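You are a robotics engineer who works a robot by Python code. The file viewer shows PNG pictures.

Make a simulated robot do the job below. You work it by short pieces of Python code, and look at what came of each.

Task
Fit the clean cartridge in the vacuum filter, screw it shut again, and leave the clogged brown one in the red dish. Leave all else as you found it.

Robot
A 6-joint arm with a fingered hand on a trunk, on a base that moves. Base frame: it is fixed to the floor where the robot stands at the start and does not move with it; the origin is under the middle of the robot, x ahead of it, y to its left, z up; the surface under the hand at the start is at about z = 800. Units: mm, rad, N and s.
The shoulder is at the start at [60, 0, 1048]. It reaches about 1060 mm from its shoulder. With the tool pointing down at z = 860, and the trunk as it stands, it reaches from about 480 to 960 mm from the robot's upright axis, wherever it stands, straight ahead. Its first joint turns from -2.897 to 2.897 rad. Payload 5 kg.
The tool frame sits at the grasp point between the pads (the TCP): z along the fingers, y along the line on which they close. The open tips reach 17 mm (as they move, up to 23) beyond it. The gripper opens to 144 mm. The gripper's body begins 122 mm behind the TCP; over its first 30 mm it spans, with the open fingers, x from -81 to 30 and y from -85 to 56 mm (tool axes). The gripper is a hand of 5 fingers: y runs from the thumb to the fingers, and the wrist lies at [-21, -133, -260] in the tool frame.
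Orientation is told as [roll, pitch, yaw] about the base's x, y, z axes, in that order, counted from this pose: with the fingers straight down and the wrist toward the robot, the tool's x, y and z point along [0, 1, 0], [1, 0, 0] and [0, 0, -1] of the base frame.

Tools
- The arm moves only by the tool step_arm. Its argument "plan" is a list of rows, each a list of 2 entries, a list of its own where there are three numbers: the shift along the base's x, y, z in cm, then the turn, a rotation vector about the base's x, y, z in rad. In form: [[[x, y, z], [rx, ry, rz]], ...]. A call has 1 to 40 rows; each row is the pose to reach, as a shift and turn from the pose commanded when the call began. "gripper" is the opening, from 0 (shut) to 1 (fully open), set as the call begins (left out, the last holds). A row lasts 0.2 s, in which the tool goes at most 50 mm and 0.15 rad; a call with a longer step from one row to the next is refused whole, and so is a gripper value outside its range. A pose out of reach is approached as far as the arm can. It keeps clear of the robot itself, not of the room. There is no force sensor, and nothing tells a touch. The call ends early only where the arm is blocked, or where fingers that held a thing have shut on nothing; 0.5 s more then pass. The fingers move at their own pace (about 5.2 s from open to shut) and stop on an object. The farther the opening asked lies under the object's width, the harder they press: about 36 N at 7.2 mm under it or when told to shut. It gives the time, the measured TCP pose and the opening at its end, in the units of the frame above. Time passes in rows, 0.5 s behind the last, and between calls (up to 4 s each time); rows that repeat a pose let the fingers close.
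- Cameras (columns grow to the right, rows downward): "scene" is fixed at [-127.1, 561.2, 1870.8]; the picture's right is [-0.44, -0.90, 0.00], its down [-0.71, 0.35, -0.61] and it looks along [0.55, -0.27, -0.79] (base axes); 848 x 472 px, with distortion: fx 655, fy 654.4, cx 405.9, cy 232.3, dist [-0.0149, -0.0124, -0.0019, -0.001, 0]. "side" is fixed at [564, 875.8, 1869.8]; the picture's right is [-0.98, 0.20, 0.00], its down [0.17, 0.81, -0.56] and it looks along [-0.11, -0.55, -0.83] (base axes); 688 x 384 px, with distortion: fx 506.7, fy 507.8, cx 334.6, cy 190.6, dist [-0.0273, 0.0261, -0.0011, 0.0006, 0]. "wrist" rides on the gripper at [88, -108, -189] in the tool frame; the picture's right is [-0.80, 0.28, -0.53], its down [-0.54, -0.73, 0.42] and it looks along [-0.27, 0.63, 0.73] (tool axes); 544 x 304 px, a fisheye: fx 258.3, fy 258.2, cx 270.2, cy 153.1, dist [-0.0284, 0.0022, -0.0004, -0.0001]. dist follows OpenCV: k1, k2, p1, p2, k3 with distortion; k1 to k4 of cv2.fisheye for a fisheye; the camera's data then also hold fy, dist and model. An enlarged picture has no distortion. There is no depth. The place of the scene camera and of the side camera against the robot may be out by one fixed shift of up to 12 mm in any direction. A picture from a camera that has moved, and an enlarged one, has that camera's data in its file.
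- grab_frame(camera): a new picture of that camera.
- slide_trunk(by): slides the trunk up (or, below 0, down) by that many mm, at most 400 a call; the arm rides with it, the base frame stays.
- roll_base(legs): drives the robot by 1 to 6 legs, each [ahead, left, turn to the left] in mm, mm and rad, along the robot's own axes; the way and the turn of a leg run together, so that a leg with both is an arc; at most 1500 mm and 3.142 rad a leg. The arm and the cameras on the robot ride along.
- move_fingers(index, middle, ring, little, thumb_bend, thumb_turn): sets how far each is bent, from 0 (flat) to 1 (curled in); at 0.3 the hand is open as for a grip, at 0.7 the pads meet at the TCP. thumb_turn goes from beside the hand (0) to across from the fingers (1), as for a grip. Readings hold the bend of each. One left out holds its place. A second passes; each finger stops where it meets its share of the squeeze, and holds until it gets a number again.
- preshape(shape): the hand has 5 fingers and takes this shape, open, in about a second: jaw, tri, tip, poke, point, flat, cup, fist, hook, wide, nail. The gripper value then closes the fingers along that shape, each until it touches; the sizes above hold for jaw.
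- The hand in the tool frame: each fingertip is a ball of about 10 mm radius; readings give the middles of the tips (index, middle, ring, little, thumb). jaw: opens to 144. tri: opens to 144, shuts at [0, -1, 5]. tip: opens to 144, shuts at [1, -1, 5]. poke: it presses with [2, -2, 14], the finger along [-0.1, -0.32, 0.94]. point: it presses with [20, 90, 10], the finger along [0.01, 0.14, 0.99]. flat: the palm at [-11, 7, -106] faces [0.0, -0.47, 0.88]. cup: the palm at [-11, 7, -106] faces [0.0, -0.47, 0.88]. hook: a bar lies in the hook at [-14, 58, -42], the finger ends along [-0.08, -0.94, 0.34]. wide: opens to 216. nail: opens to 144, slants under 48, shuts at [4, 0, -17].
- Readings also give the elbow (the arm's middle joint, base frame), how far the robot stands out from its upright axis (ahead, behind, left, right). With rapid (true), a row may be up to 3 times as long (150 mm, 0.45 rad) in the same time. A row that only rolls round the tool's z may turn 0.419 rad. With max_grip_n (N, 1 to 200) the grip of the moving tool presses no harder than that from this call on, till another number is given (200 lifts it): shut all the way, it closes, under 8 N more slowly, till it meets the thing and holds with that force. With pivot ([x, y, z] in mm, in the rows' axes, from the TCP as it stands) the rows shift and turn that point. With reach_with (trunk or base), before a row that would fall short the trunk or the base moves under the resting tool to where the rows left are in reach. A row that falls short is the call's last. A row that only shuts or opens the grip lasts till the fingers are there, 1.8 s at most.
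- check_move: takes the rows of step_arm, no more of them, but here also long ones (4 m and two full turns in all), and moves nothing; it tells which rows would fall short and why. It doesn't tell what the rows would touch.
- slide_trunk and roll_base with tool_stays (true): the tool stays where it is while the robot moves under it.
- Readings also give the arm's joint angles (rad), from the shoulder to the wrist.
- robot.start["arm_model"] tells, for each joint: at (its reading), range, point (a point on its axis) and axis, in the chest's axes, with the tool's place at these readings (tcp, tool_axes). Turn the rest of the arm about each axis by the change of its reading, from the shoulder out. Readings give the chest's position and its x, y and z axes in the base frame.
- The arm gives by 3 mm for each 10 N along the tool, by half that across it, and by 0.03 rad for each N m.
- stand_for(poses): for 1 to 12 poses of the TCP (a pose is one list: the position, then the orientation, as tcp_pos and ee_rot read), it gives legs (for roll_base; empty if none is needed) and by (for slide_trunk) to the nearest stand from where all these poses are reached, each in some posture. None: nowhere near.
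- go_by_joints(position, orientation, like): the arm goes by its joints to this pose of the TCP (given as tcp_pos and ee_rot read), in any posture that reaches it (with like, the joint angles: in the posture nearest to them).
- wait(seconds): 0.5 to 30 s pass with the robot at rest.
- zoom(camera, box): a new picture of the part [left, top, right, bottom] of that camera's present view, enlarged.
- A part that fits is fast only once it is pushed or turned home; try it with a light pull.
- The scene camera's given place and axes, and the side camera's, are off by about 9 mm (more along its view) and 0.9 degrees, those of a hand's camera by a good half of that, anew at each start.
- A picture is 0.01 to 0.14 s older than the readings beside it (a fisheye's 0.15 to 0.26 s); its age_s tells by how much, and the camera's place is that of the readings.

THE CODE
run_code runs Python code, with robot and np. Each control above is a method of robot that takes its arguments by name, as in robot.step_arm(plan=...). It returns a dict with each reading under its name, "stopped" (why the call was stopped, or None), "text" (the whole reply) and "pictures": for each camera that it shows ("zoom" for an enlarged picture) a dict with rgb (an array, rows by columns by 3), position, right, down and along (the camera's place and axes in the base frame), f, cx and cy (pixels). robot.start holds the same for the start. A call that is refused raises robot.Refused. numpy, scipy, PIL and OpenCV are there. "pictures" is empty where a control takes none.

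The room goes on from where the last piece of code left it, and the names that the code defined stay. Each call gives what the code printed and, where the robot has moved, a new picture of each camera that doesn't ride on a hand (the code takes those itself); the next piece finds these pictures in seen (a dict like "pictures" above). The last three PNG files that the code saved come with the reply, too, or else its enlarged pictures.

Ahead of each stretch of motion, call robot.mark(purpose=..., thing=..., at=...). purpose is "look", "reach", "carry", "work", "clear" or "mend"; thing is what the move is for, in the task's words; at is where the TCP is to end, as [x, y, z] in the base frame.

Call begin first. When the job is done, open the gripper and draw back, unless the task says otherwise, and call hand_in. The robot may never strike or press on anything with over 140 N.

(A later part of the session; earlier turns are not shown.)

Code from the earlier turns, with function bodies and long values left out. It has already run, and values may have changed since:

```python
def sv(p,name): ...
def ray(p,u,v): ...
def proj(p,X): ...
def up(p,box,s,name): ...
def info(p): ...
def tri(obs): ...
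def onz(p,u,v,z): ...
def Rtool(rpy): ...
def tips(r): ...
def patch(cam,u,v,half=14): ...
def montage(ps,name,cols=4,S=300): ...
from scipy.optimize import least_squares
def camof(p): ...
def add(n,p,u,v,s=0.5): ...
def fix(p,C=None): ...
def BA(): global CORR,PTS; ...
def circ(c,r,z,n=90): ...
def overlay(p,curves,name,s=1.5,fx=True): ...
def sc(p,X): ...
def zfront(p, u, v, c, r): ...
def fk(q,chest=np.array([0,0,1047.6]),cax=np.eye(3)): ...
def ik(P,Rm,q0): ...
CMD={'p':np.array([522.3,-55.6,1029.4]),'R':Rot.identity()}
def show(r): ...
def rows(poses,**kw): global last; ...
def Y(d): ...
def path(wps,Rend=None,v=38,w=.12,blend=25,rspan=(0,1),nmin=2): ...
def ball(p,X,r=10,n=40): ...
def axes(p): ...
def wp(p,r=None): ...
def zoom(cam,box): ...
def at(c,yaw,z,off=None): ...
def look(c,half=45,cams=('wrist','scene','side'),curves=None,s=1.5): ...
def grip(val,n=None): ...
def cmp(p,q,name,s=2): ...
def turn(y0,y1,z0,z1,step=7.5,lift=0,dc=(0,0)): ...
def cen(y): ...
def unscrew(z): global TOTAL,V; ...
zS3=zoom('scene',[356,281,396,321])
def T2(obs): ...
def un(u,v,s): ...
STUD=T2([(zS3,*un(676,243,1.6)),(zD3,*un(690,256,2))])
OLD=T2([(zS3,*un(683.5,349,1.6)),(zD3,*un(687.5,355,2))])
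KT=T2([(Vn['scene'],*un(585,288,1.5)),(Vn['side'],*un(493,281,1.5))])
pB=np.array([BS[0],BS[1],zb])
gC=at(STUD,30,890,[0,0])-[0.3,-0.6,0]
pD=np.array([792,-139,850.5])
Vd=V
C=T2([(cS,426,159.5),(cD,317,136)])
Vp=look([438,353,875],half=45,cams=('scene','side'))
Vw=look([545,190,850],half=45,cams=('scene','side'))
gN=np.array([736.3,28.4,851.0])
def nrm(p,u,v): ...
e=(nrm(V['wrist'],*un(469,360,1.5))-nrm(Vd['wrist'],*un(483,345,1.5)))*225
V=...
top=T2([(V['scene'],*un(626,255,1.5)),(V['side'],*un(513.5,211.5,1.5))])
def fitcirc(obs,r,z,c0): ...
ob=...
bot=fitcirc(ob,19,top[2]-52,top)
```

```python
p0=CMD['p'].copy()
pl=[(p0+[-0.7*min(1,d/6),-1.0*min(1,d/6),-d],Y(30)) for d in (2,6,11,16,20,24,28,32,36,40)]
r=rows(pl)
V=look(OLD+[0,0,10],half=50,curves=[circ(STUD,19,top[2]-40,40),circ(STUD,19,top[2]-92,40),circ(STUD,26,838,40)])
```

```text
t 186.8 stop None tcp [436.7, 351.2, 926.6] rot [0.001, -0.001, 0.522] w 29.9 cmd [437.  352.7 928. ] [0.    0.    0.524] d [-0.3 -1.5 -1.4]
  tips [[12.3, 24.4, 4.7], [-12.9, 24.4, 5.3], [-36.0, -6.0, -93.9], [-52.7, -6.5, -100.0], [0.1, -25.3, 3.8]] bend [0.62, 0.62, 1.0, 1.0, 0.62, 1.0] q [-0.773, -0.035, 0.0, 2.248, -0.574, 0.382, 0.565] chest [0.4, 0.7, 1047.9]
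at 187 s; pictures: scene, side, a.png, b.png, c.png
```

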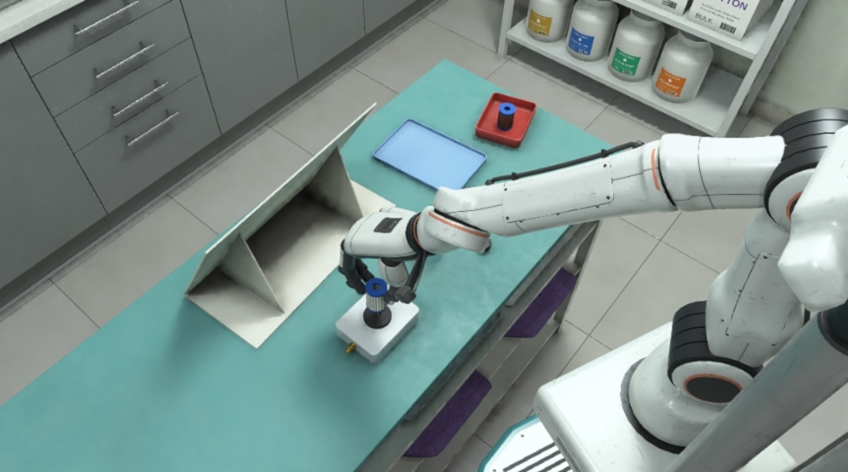

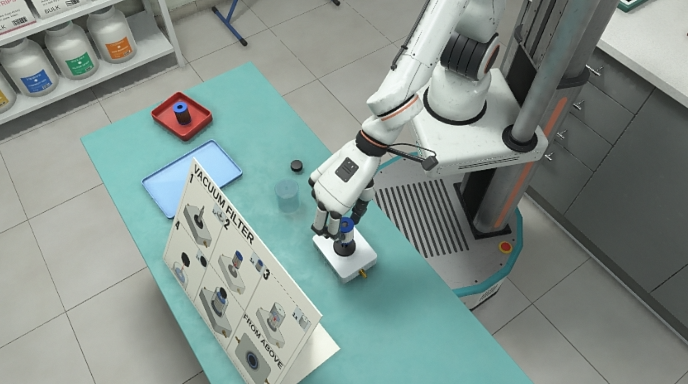

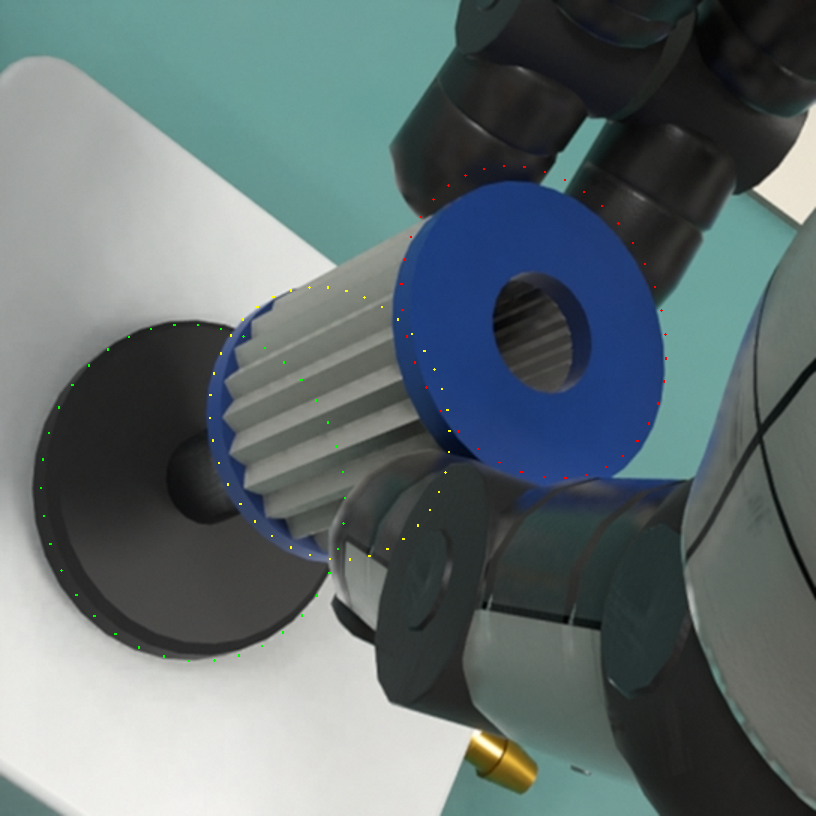

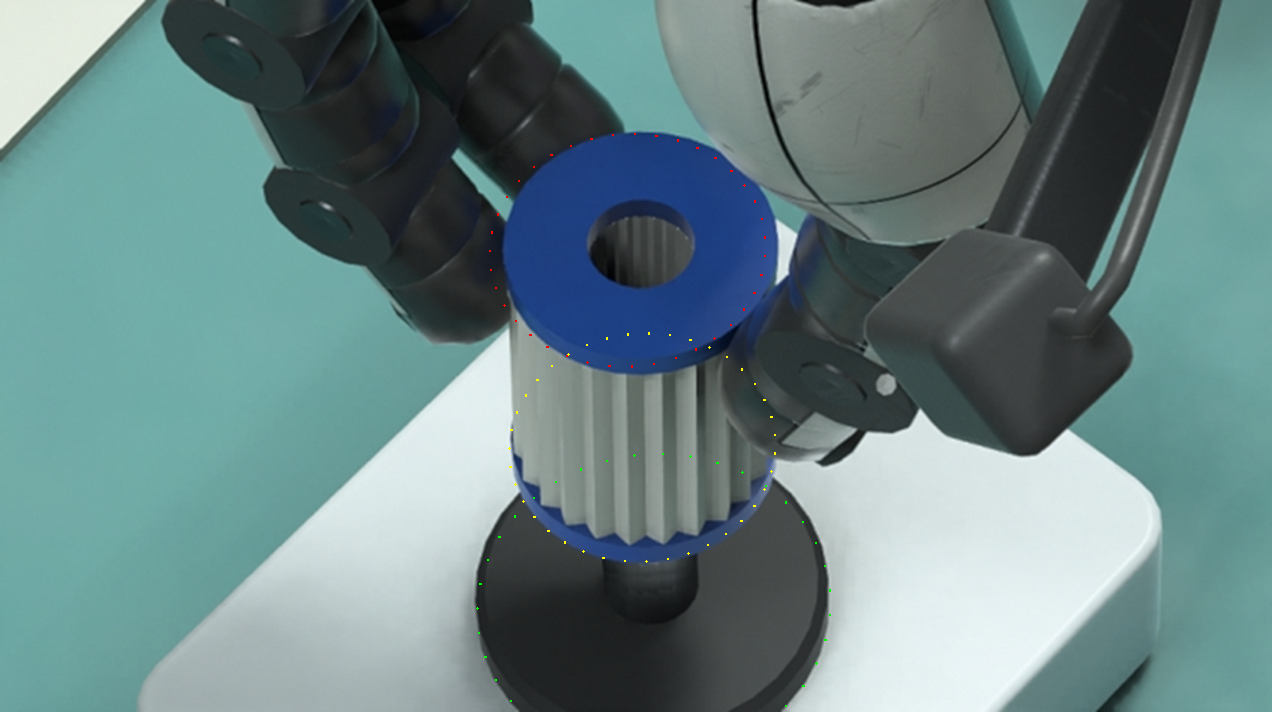

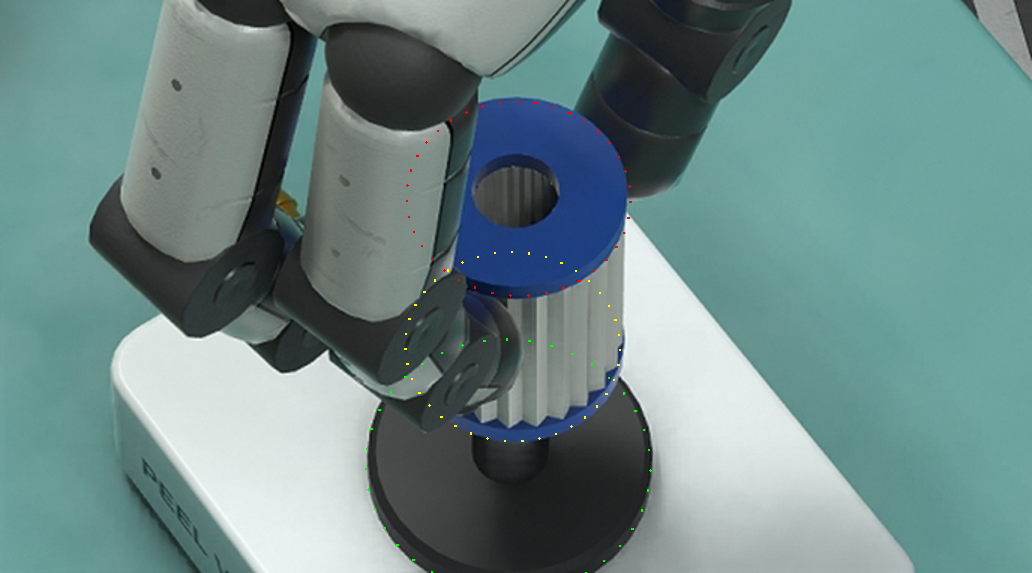

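```python
t2=T2([(V['scene'],*un(641,244,1.5)),(V['side'],*un(516,191,1.5))])
p0=CMD['p'].copy();dx=(STUD-t2)[:2]*0.85;dz=t2[2]-896.1+1.3;print(dx,dz)
pl=[(p0+[*(dx*min(1,d/18)),-d],Y(30)) for d in (2,6,11,16,21,26,30,33,35.5,dz-2.5,dz-1,dz)]
r=rows(pl)
V=look(OLD-[0,0,10],half=50,curves=[circ(STUD,19,896.1,40),circ(STUD,19,844,40)])
```

```text
[438.15 351.23 934.33] [0.19 0.19]
[-0.12154373  1.6257121 ] 39.53403607325383
t 189.6 stop None tcp [435.3, 352.2, 889.4] rot [-0.001, -0.001, 0.522] w 29.9 cmd [436.9 354.4 888.5] [0.    0.    0.524] d [-1.6 -2.2  0.9]
  tips [[12.3, 24.4, 4.7], [-12.9, 23.8, 4.8], [-36.0, -6.0, -93.9], [-52.7, -6.5, -100.0], [0.1, -25.3, 3.8]] bend [0.63, 0.62, 1.0, 1.0, 0.62, 1.0] q [-0.78, 0.038, 0.0, 2.279, -0.756, 0.284, 0.808] chest [0.5, 0.5, 1047.9]
at 190 s; pictures: scene, side, a.png, b.png, c.png
```

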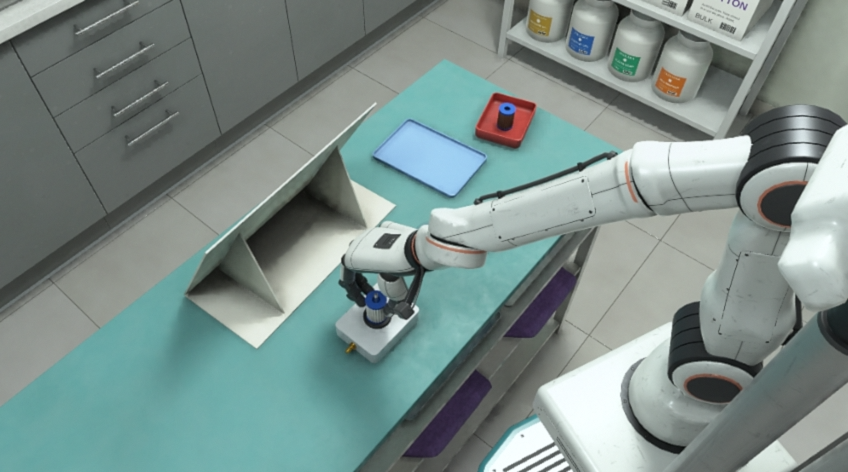

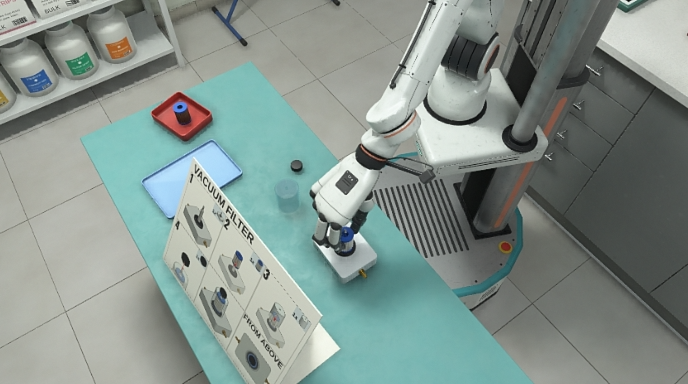

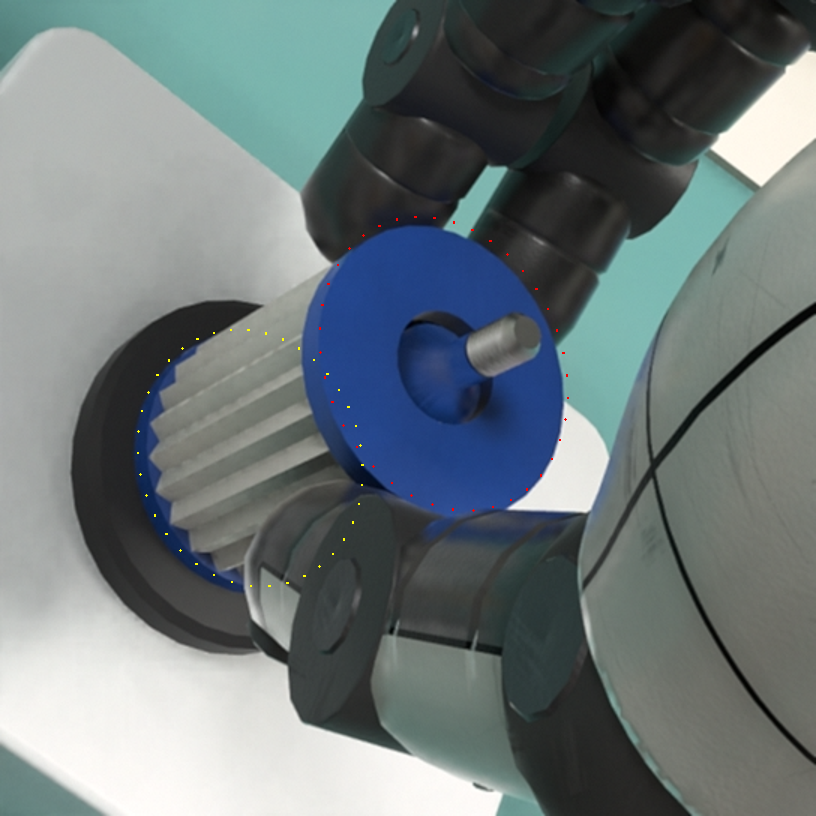

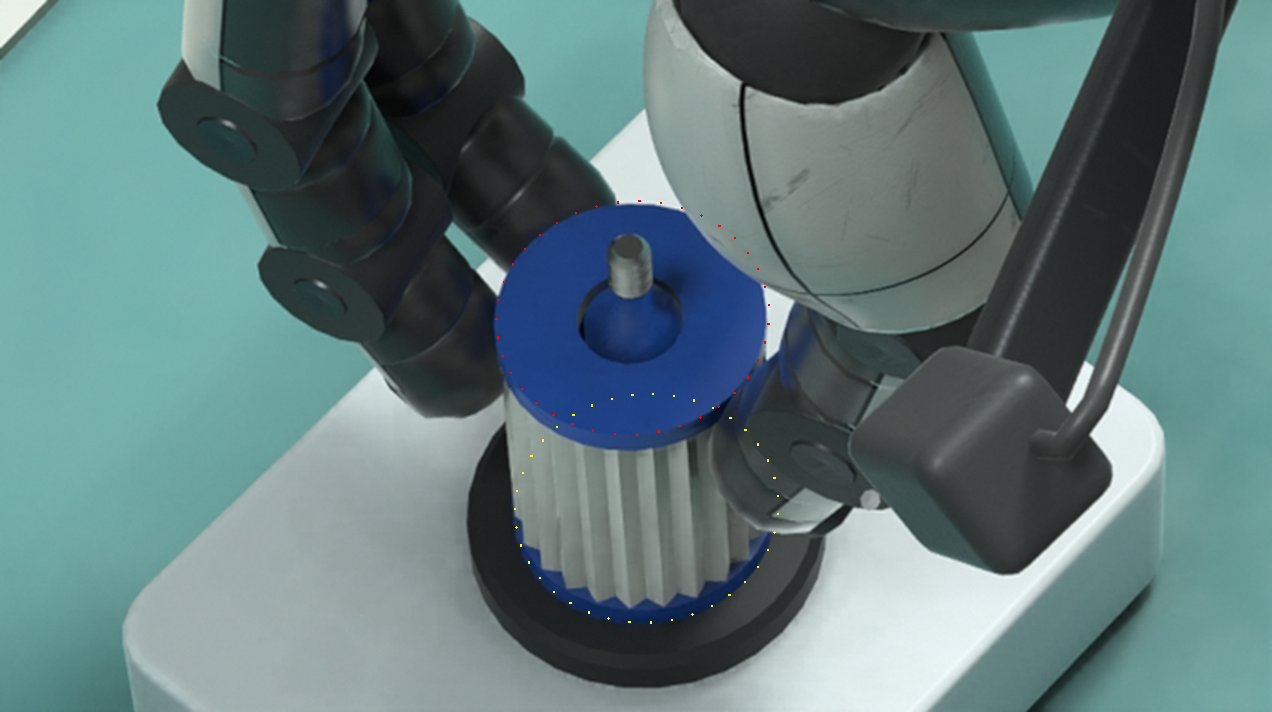

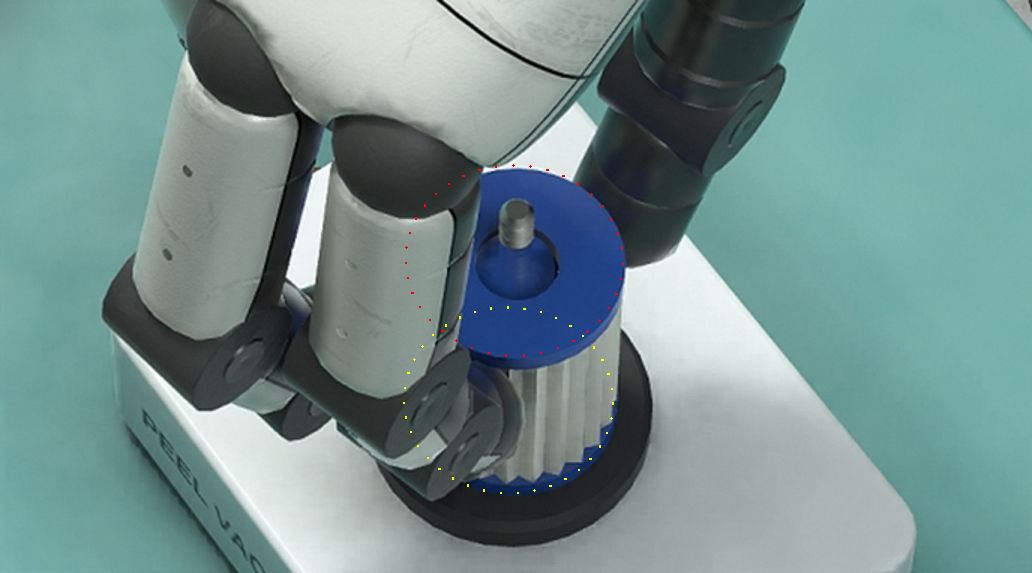

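```python
robot.mark(purpose='clear',thing='clean cartridge',at=(CMD['p']+[0,0,55]).tolist())
r=grip(0.33)
gB2=np.array([544.7,190.0,861.0])
robot.mark(purpose='reach',thing='clear bowl',at=gB2.tolist())
r=rows(path([CMD['p']+[0,0,68],gB2+[0,0,80],gB2+[0,0,6]],v=22,blend=22)+[(gB2+[0,0,2],Y(30)),(gB2,Y(30))],gripper=0.54)
V=look(pB-[0,0,25],half=60,cams=('wrist',))
Vp=look([438,353,890],half=35,cams=('scene','side'));sv(Vp['side'],'c.png');sv(Vp['scene'],'b.png');overlay(V['wrist'],[],'a.png')
```

```text
t 191.1 stop None tcp [435.7, 352.6, 889.3] rot [0.001, -0.001, 0.522] w 48.7 cmd [436.9 354.4 888.5] [0.    0.    0.524] d [-1.2 -1.8  0.8]
  tips [[12.4, 32.9, 5.0], [-13.4, 34.6, 5.3], [-35.9, -9.6, -79.1], [-52.9, -10.7, -89.7], [0.4, -34.8, 3.6]] bend [0.57, 0.57, 0.95, 0.97, 0.57, 1.0] q [-0.78, 0.04, 0.0, 2.278, -0.75, 0.284, 0.805] chest [0.4, 0.7, 1047.9]
t 195.8 stop None tcp [544.2, 189.2, 861.0] rot [-0.001, -0.003, 0.521] w 74.8 cmd [544.7 190.  861. ] [0.    0.    0.524] d [-0.5 -0.8  0. ]
  tips [[12.4, 47.0, 6.2], [-13.3, 49.1, 5.2], [-35.9, -9.6, -79.1], [-50.7, -11.8, -87.7], [0.2, -50.0, 3.7]] bend [0.49, 0.49, 0.95, 0.96, 0.51, 1.0] q [-0.265, 0.124, 0.0, 2.26, 0.836, 0.227, -1.147] chest [0.8, 0.2, 1047.9]
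at 196 s; pictures: scene, side, c.png, b.png, a.png
```

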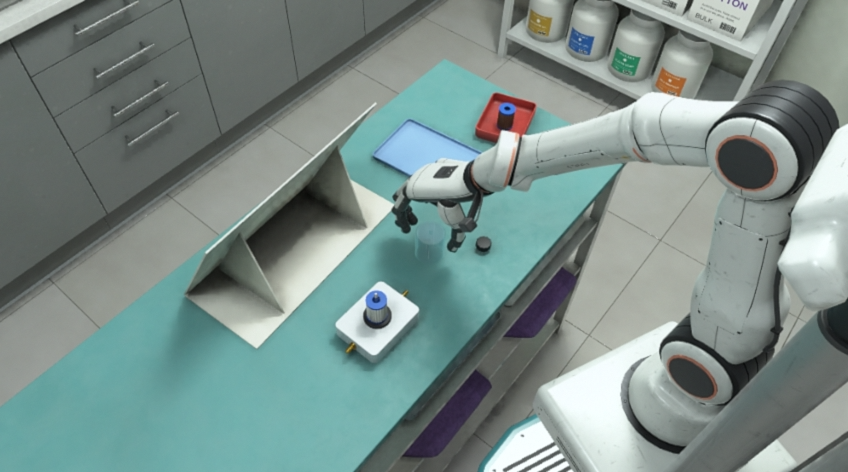

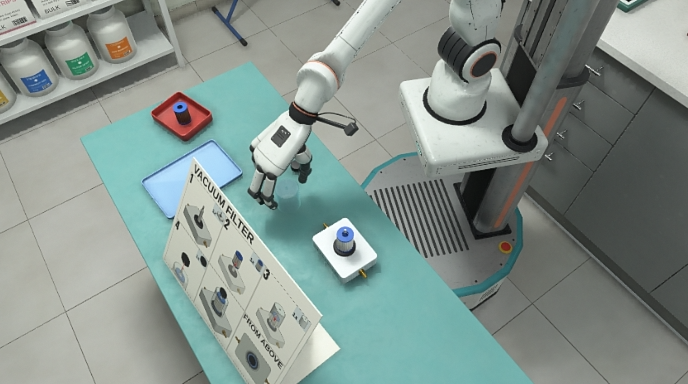

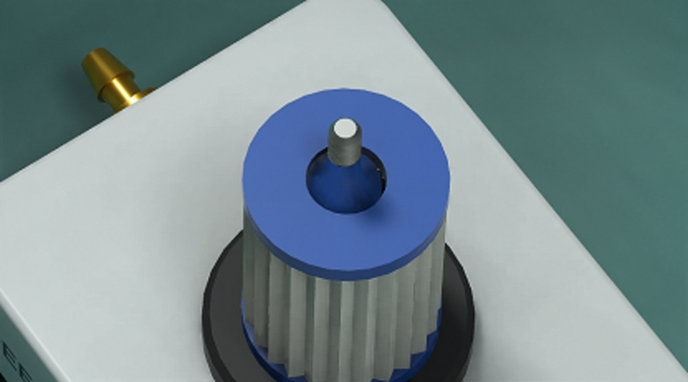

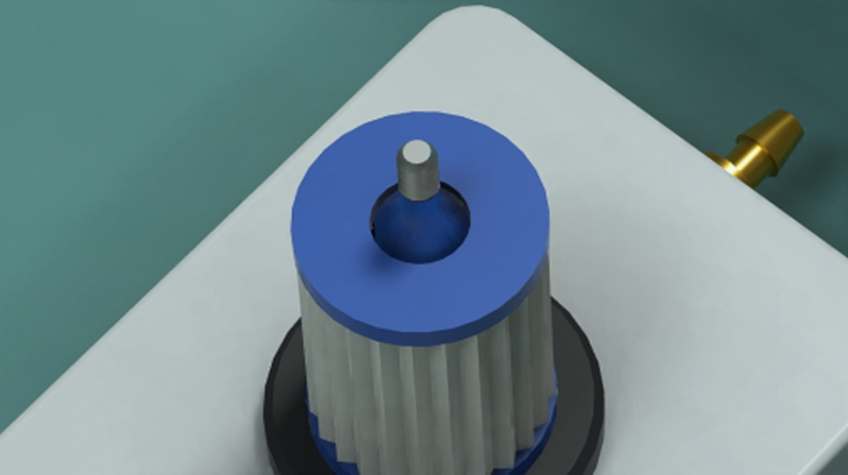

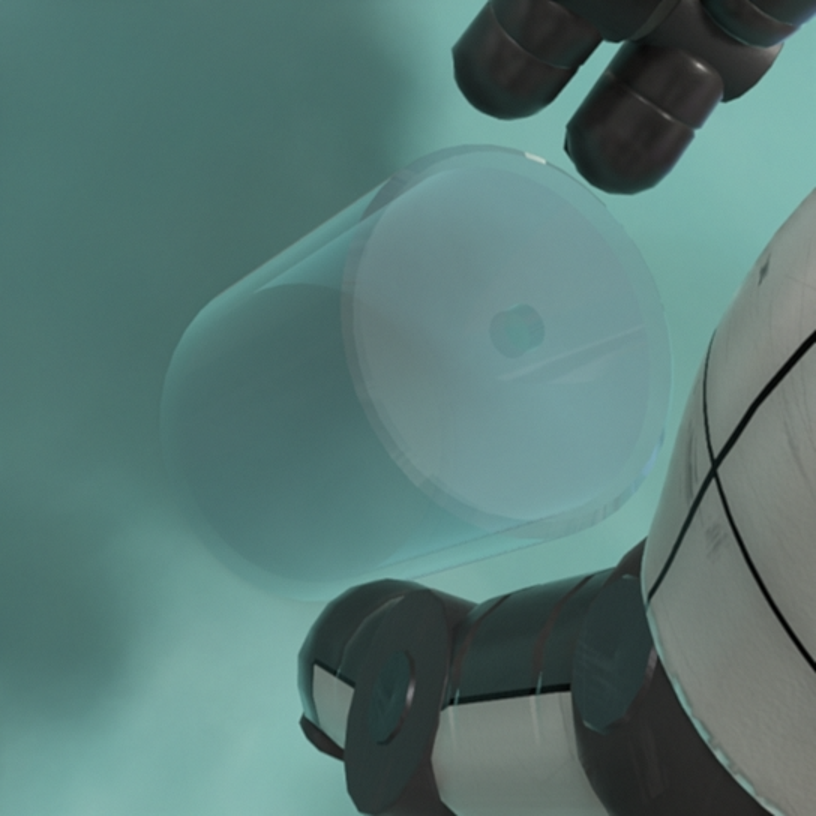

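```python
STUD=T2([(Vp['scene'],417,151.5),(Vp['side'],345,128)]);T2([(Vp['scene'],420,221),(Vp['side'],346.5,179)])
r=grip(0,12)
gB3=np.array([438.0,353.8,897.7])
robot.mark(purpose='carry',thing='clear bowl, over the clean cartridge',at=gB3.tolist())
r=rows(path([gB2+[0,0,135],gB3+[0,0,118],gB3+[0,0,84]],v=24,blend=30)+[(gB3+[0,0,d],Y(30)) for d in (78,69,58,47,37,29,23,19.5,18)])
Vh=look([438,353,920],half=28,cams=('wrist','scene','side'))
```

```text
[437.99 353.08 914.09] [0.15 0.15]
[437.48 353.63 896.1 ] [0.18 0.18]
t 197.7 stop None tcp [544.1, 189.2, 861.0] rot [-0.001, -0.003, 0.521] w 51.5 cmd [544.7 190.  861. ] [0.    0.    0.524] d [-0.6 -0.8  0. ]
  tips [[12.4, 36.0, 5.2], [-12.0, 35.0, 4.9], [-34.9, -10.2, -84.9], [-51.1, -9.6, -93.9], [0.1, -37.5, 3.7]] bend [0.56, 0.56, 0.98, 1.0, 0.56, 1.0] q [-0.265, 0.124, 0.0, 2.262, 0.838, 0.227, -1.148] chest [0.8, 0.2, 1047.9]
t 204.0 stop None tcp [438.5, 354.3, 916.2] rot [-0.001, -0.003, 0.521] w 50.9 cmd [438.  353.8 915.7] [0.    0.    0.524] d [0.5 0.5 0.5]
  tips [[12.4, 36.0, 5.2], [-12.0, 35.0, 4.9], [-34.9, -6.0, -91.7], [-51.8, -7.6, -100.3], [0.1, -37.5, 3.7]] bend [0.56, 0.56, 1.0, 1.0, 0.56, 1.0] q [-0.777, -0.009, 0.0, 2.253, -0.621, 0.353, 0.627] chest [0.4, 0.6, 1047.9]
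at 204 s; pictures: scene, side, a.png, b.png, c.png
```

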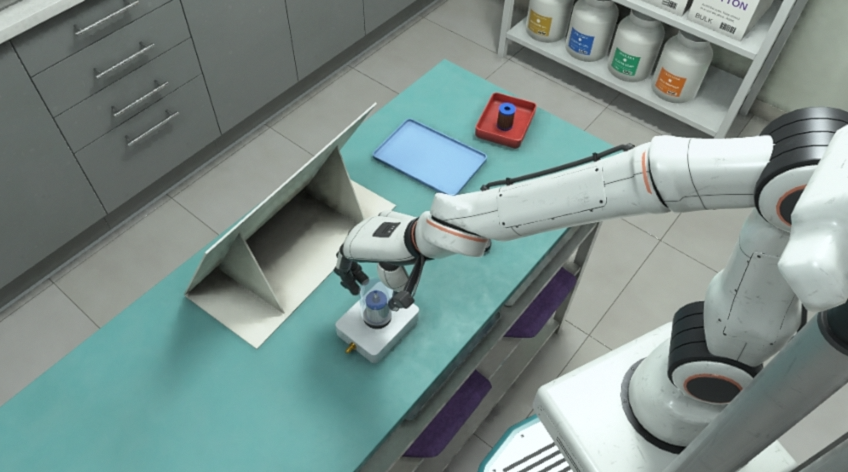

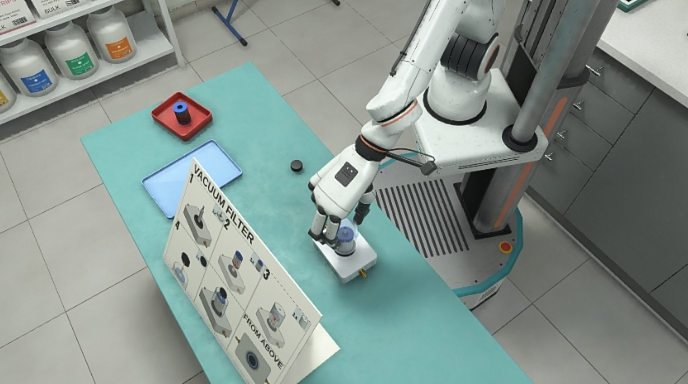

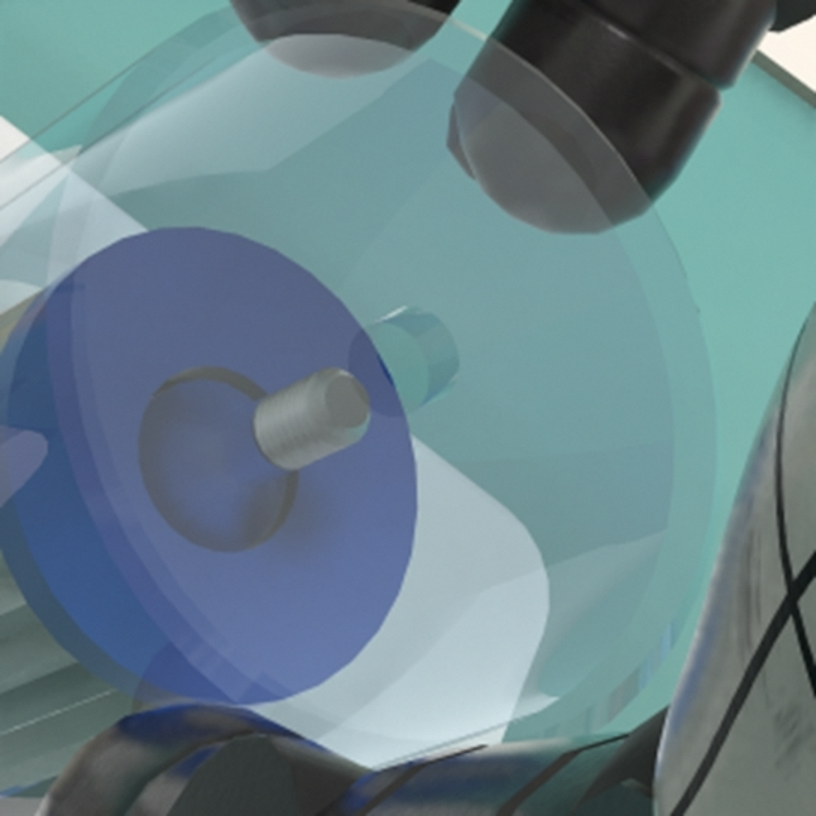

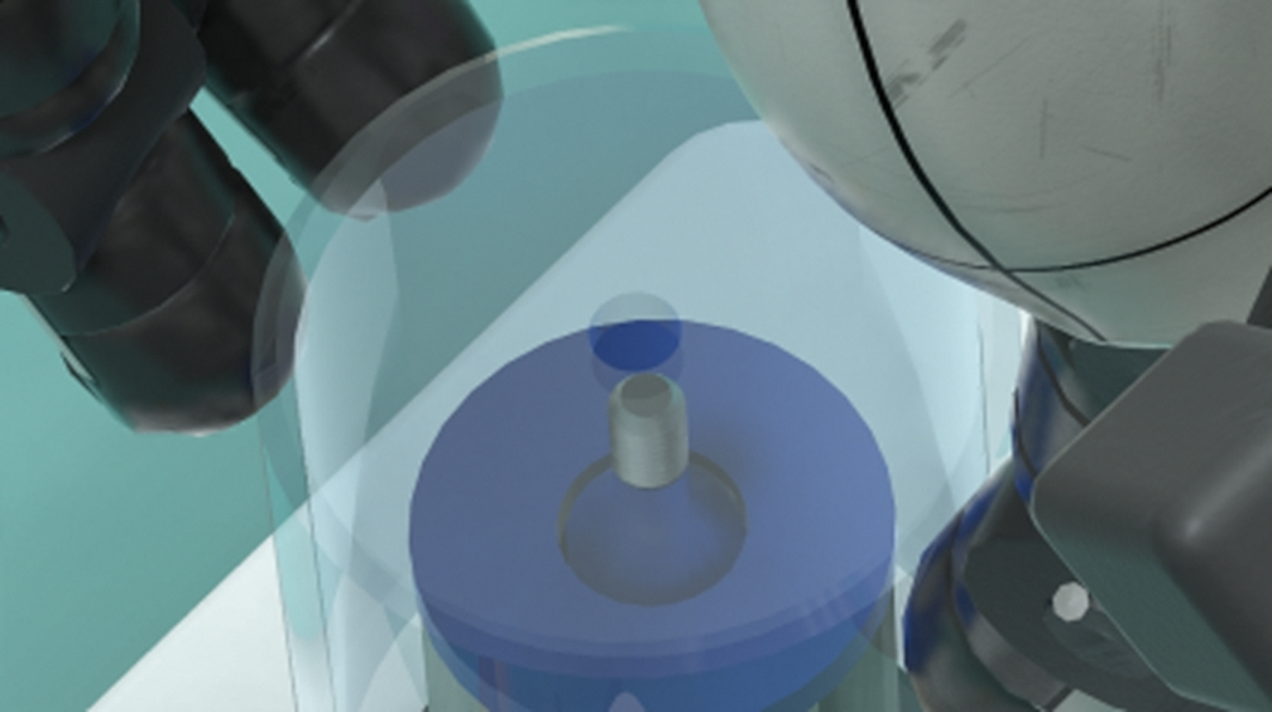

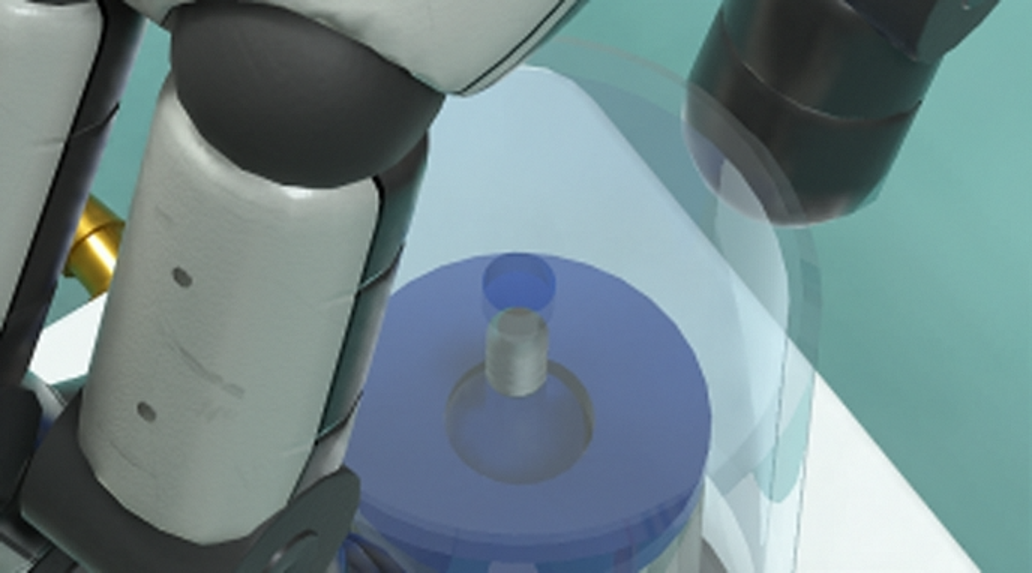

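```python
h=T2([(Vh['scene'],*un(635,331,1.5)),(Vh['side'],*un(519,284,1.5))])
s_=T2([(Vh['scene'],*un(646,395,1.5)),(Vh['side'],*un(517.5,326,1.5))])
V=look([438,353,885],half=48,cams=('wrist','scene','side'),curves=[circ(h,29.3,h[2]-67,40),circ(h,26.4,h[2]-67,40)])
```

```text
[438.13 353.58 923.34] [0.2 0.2]
[437.96 353.1  914.15] [0.16 0.16]
at 204 s; pictures: a.png, b.png, c.png
```

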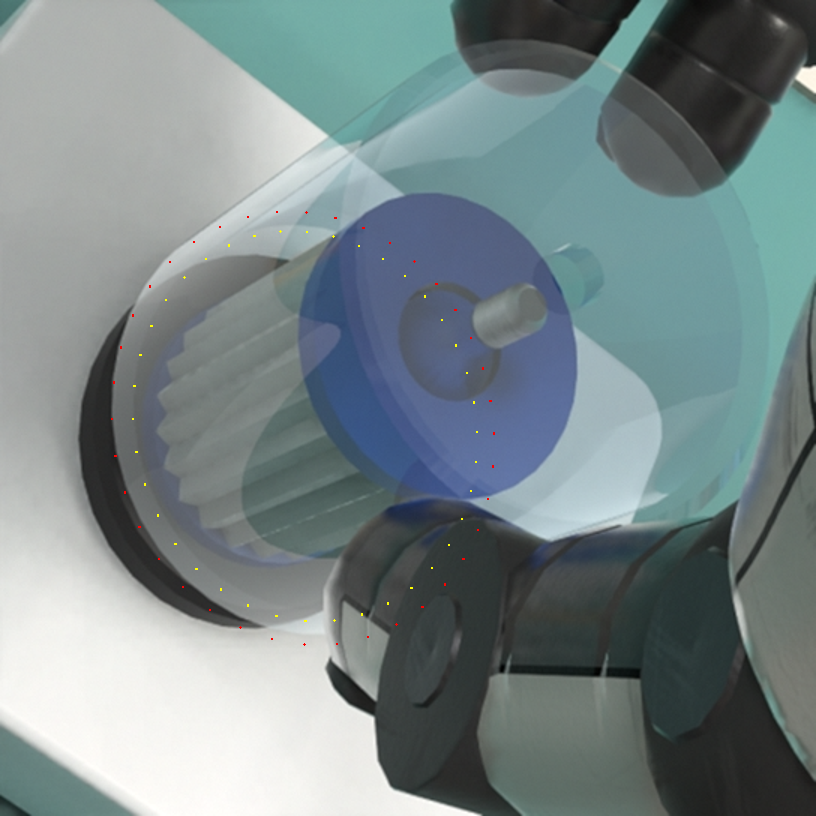

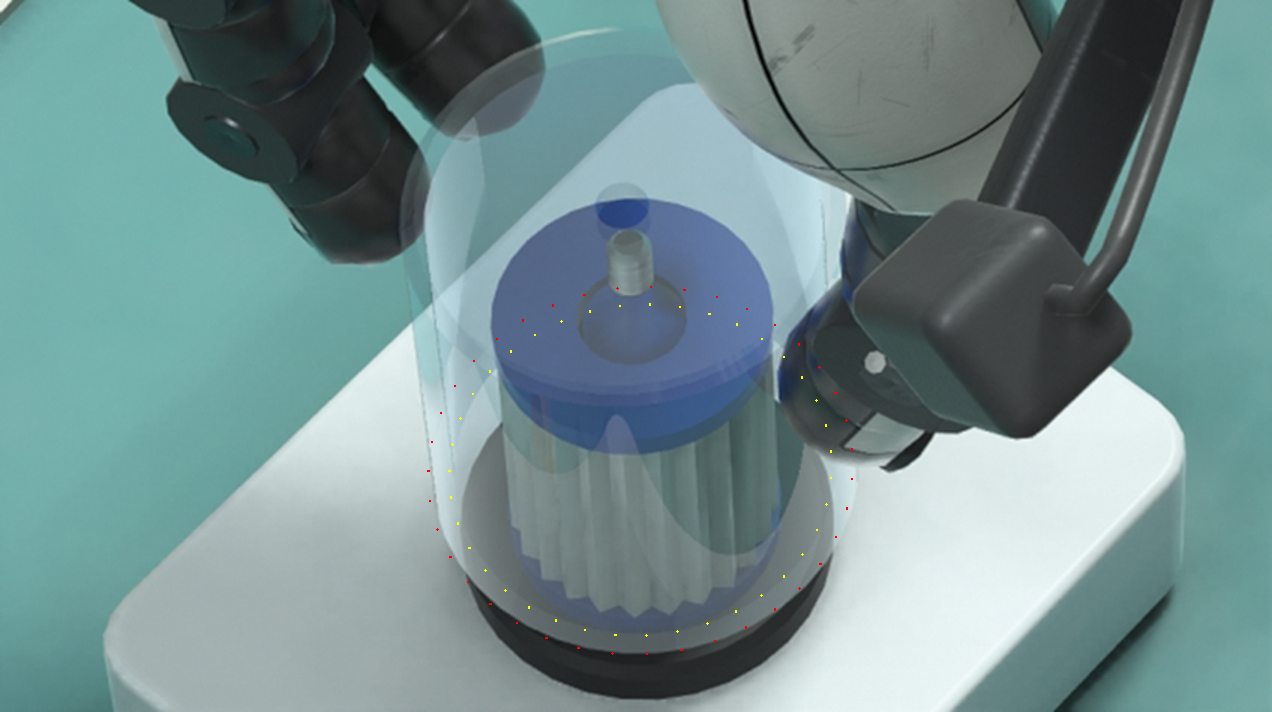

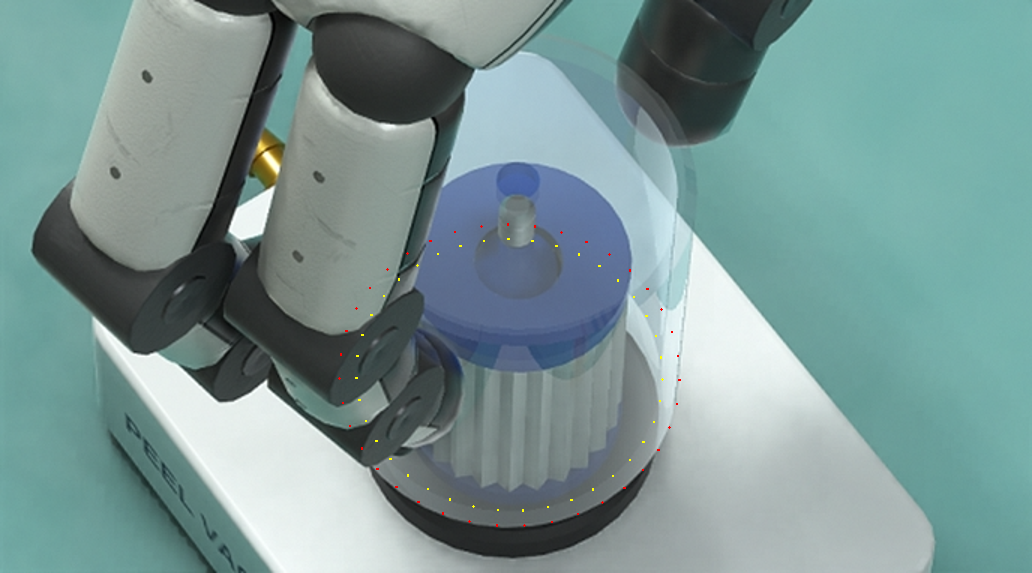

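```python
p0=CMD['p'].copy()
r=rows([(p0+[-0.1,-0.3,-d],Y(30)) for d in (1.5,4,6.5,9,11.5,14,16,17.7,18.7,19.2)])
V=look([438,353,885],half=48,cams=('wrist','scene','side'),curves=[circ(STUD,29.3,838,40),circ(STUD,3.5,905.1,16)])
zS4=zoom('scene',[356,281,396,321]);cmp(zS3,zS4,'a.png',1.5)
```

```text
t 206.2 stop None tcp [437.4, 352.9, 898.7] rot [-0.001, -0.003, 0.521] w 50.8 cmd [437.9 353.5 896.5] [0.    0.    0.524] d [-0.5 -0.6  2.2]
  tips [[12.4, 36.0, 5.2], [-12.0, 35.0, 4.9], [-34.9, -6.0, -91.7], [-51.8, -7.6, -100.3], [0.1, -37.5, 3.7]] bend [0.56, 0.56, 1.0, 1.0, 0.56, 1.0] q [-0.775, 0.023, 0.0, 2.272, -0.7, 0.304, 0.733] chest [0.4, 0.6, 1047.9]
at 206 s; pictures: scene, side, b.png, c.png, a.png
```

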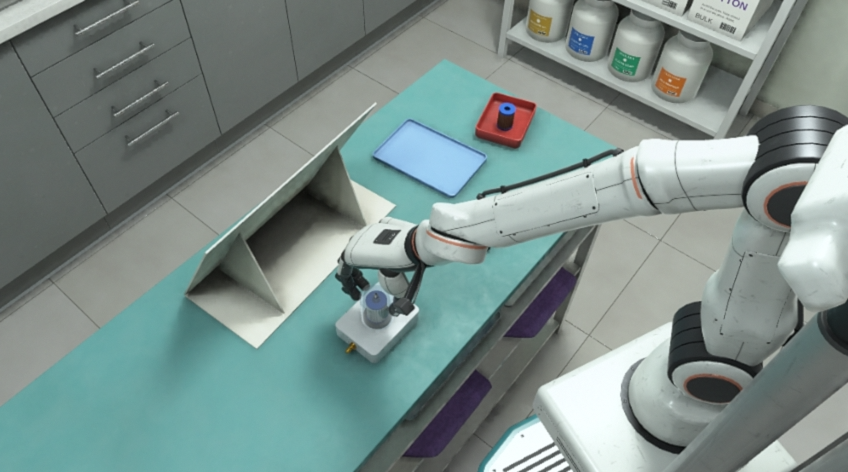

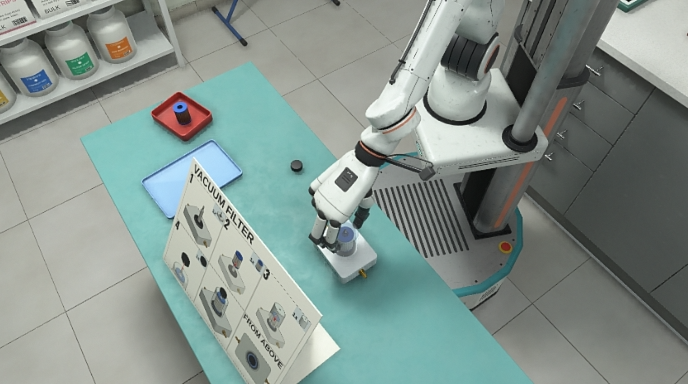

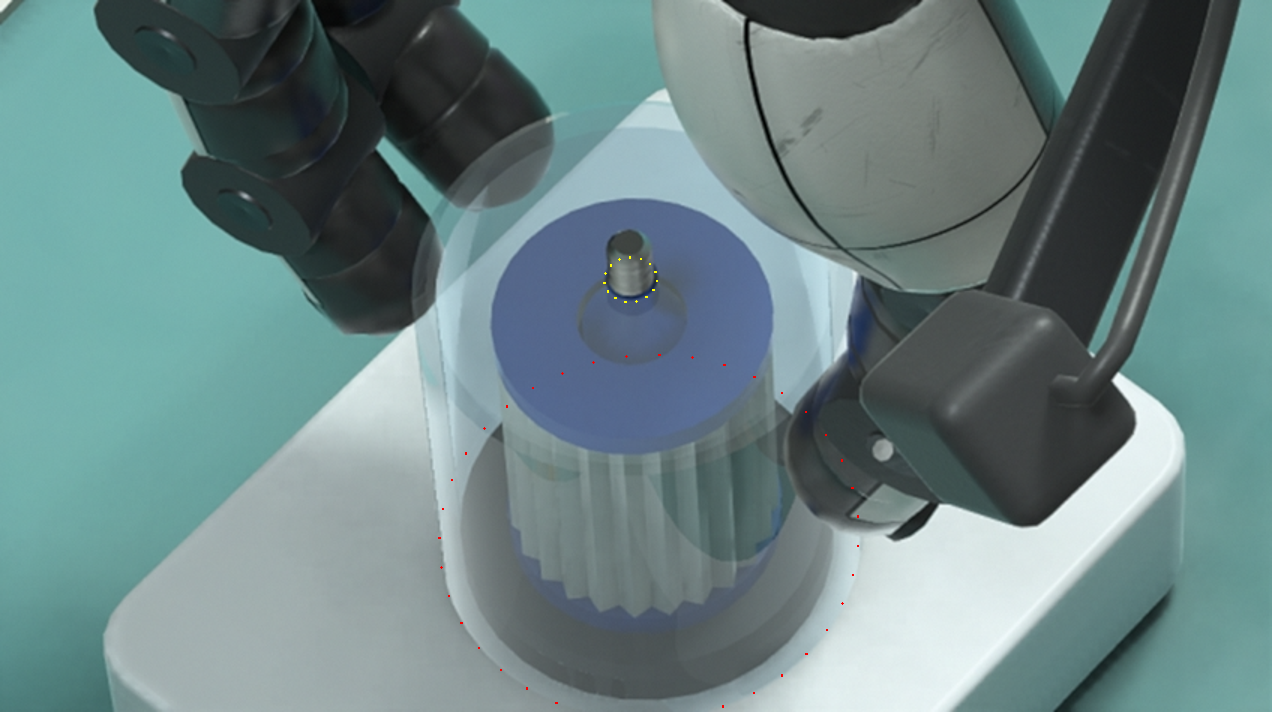

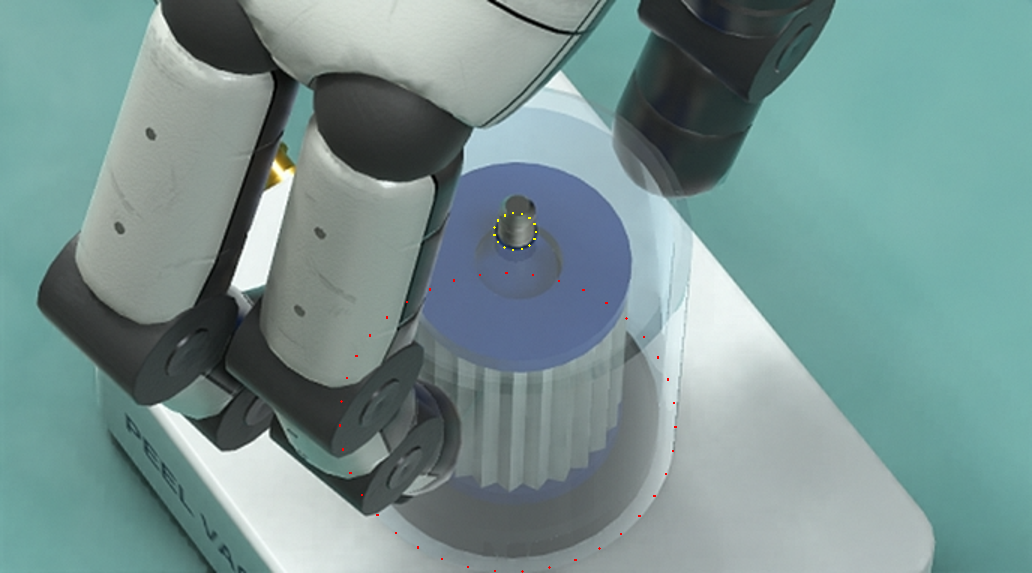

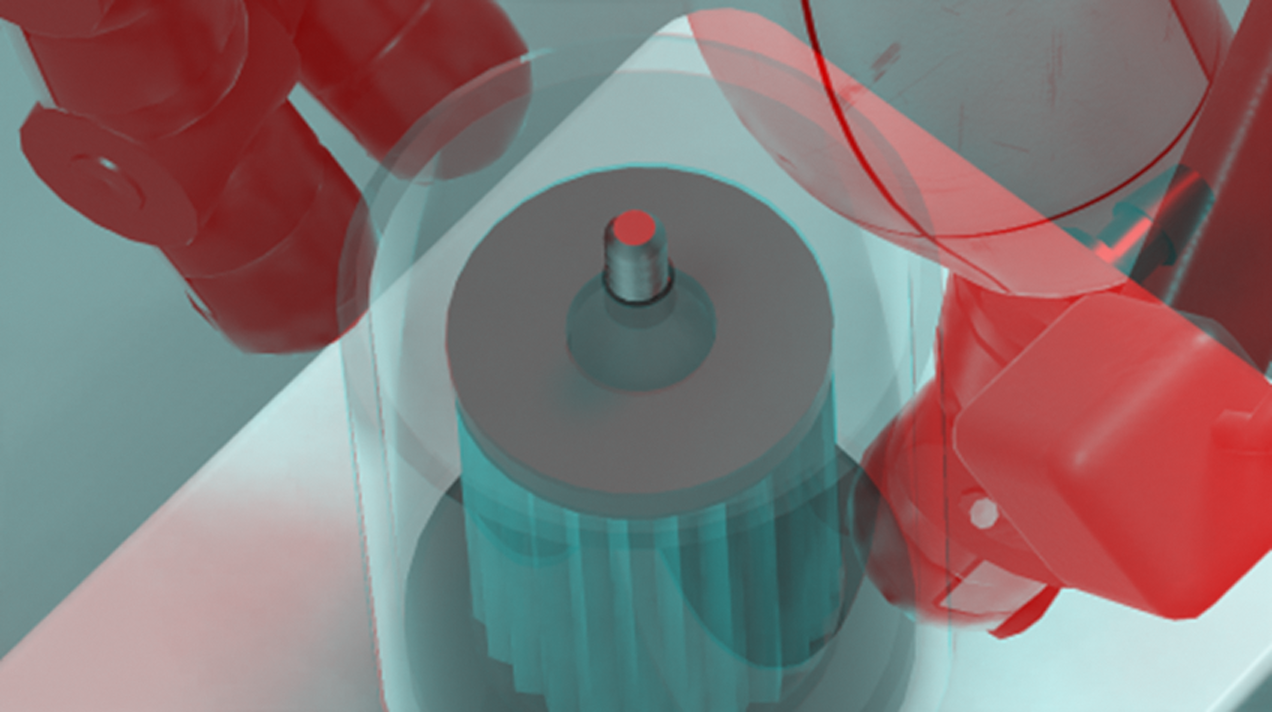

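```python
robot.mark(purpose='clear',thing='clear bowl',at=(CMD['p']+[0,0,55]).tolist())
r=grip(0.50)
gK=np.array([508.0,87.8,819.0])
robot.mark(purpose='reach',thing='black knob',at=gK.tolist())
r=rows(path([CMD['p']+[0,0,62],[470,230,950],gK+[0,0,50],gK+[0,0,6]],Y(50),v=26,blend=25,rspan=(.15,.85))+[(gK+[0,0,2],Y(50)),(gK,Y(50))])
Vk0=look(KT-[0,0,5],half=55,curves=[circ(KT,16,KT[2]-1,36)])
```

```text
t 207.9 stop None tcp [437.1, 353.2, 896.6] rot [-0.001, -0.003, 0.521] w 71.4 cmd [437.9 353.5 896.5] [0.    0.    0.524] d [-0.8 -0.3  0.1]
  tips [[12.9, 45.9, 5.5], [-12.5, 45.8, 5.7], [-35.1, -9.6, -80.2], [-52.3, -11.5, -89.6], [0.3, -46.8, 4.2]] bend [0.5, 0.5, 0.96, 0.97, 0.5, 1.0] q [-0.777, 0.024, 0.0, 2.272, -0.705, 0.302, 0.742] chest [0.4, 0.6, 1047.9]
t 213.2 stop None tcp [508.9, 87.6, 819.8] rot [0.0, -0.001, 0.875] w 71.8 cmd [508.   87.8 819. ] [0.    0.    0.873] d [ 0.9 -0.2  0.8]
  tips [[12.9, 45.9, 5.5], [-12.5, 45.8, 5.7], [-34.5, -9.9, -79.2], [-51.2, -12.1, -87.1], [0.3, -46.8, 4.2]] bend [0.5, 0.5, 0.95, 0.96, 0.5, 1.0] q [0.075, 0.188, 0.0, 2.321, 1.038, 0.641, -2.15] chest [0.5, -0.5, 1048.5]
at 213 s; pictures: scene, side, a.png, b.png, c.png
```

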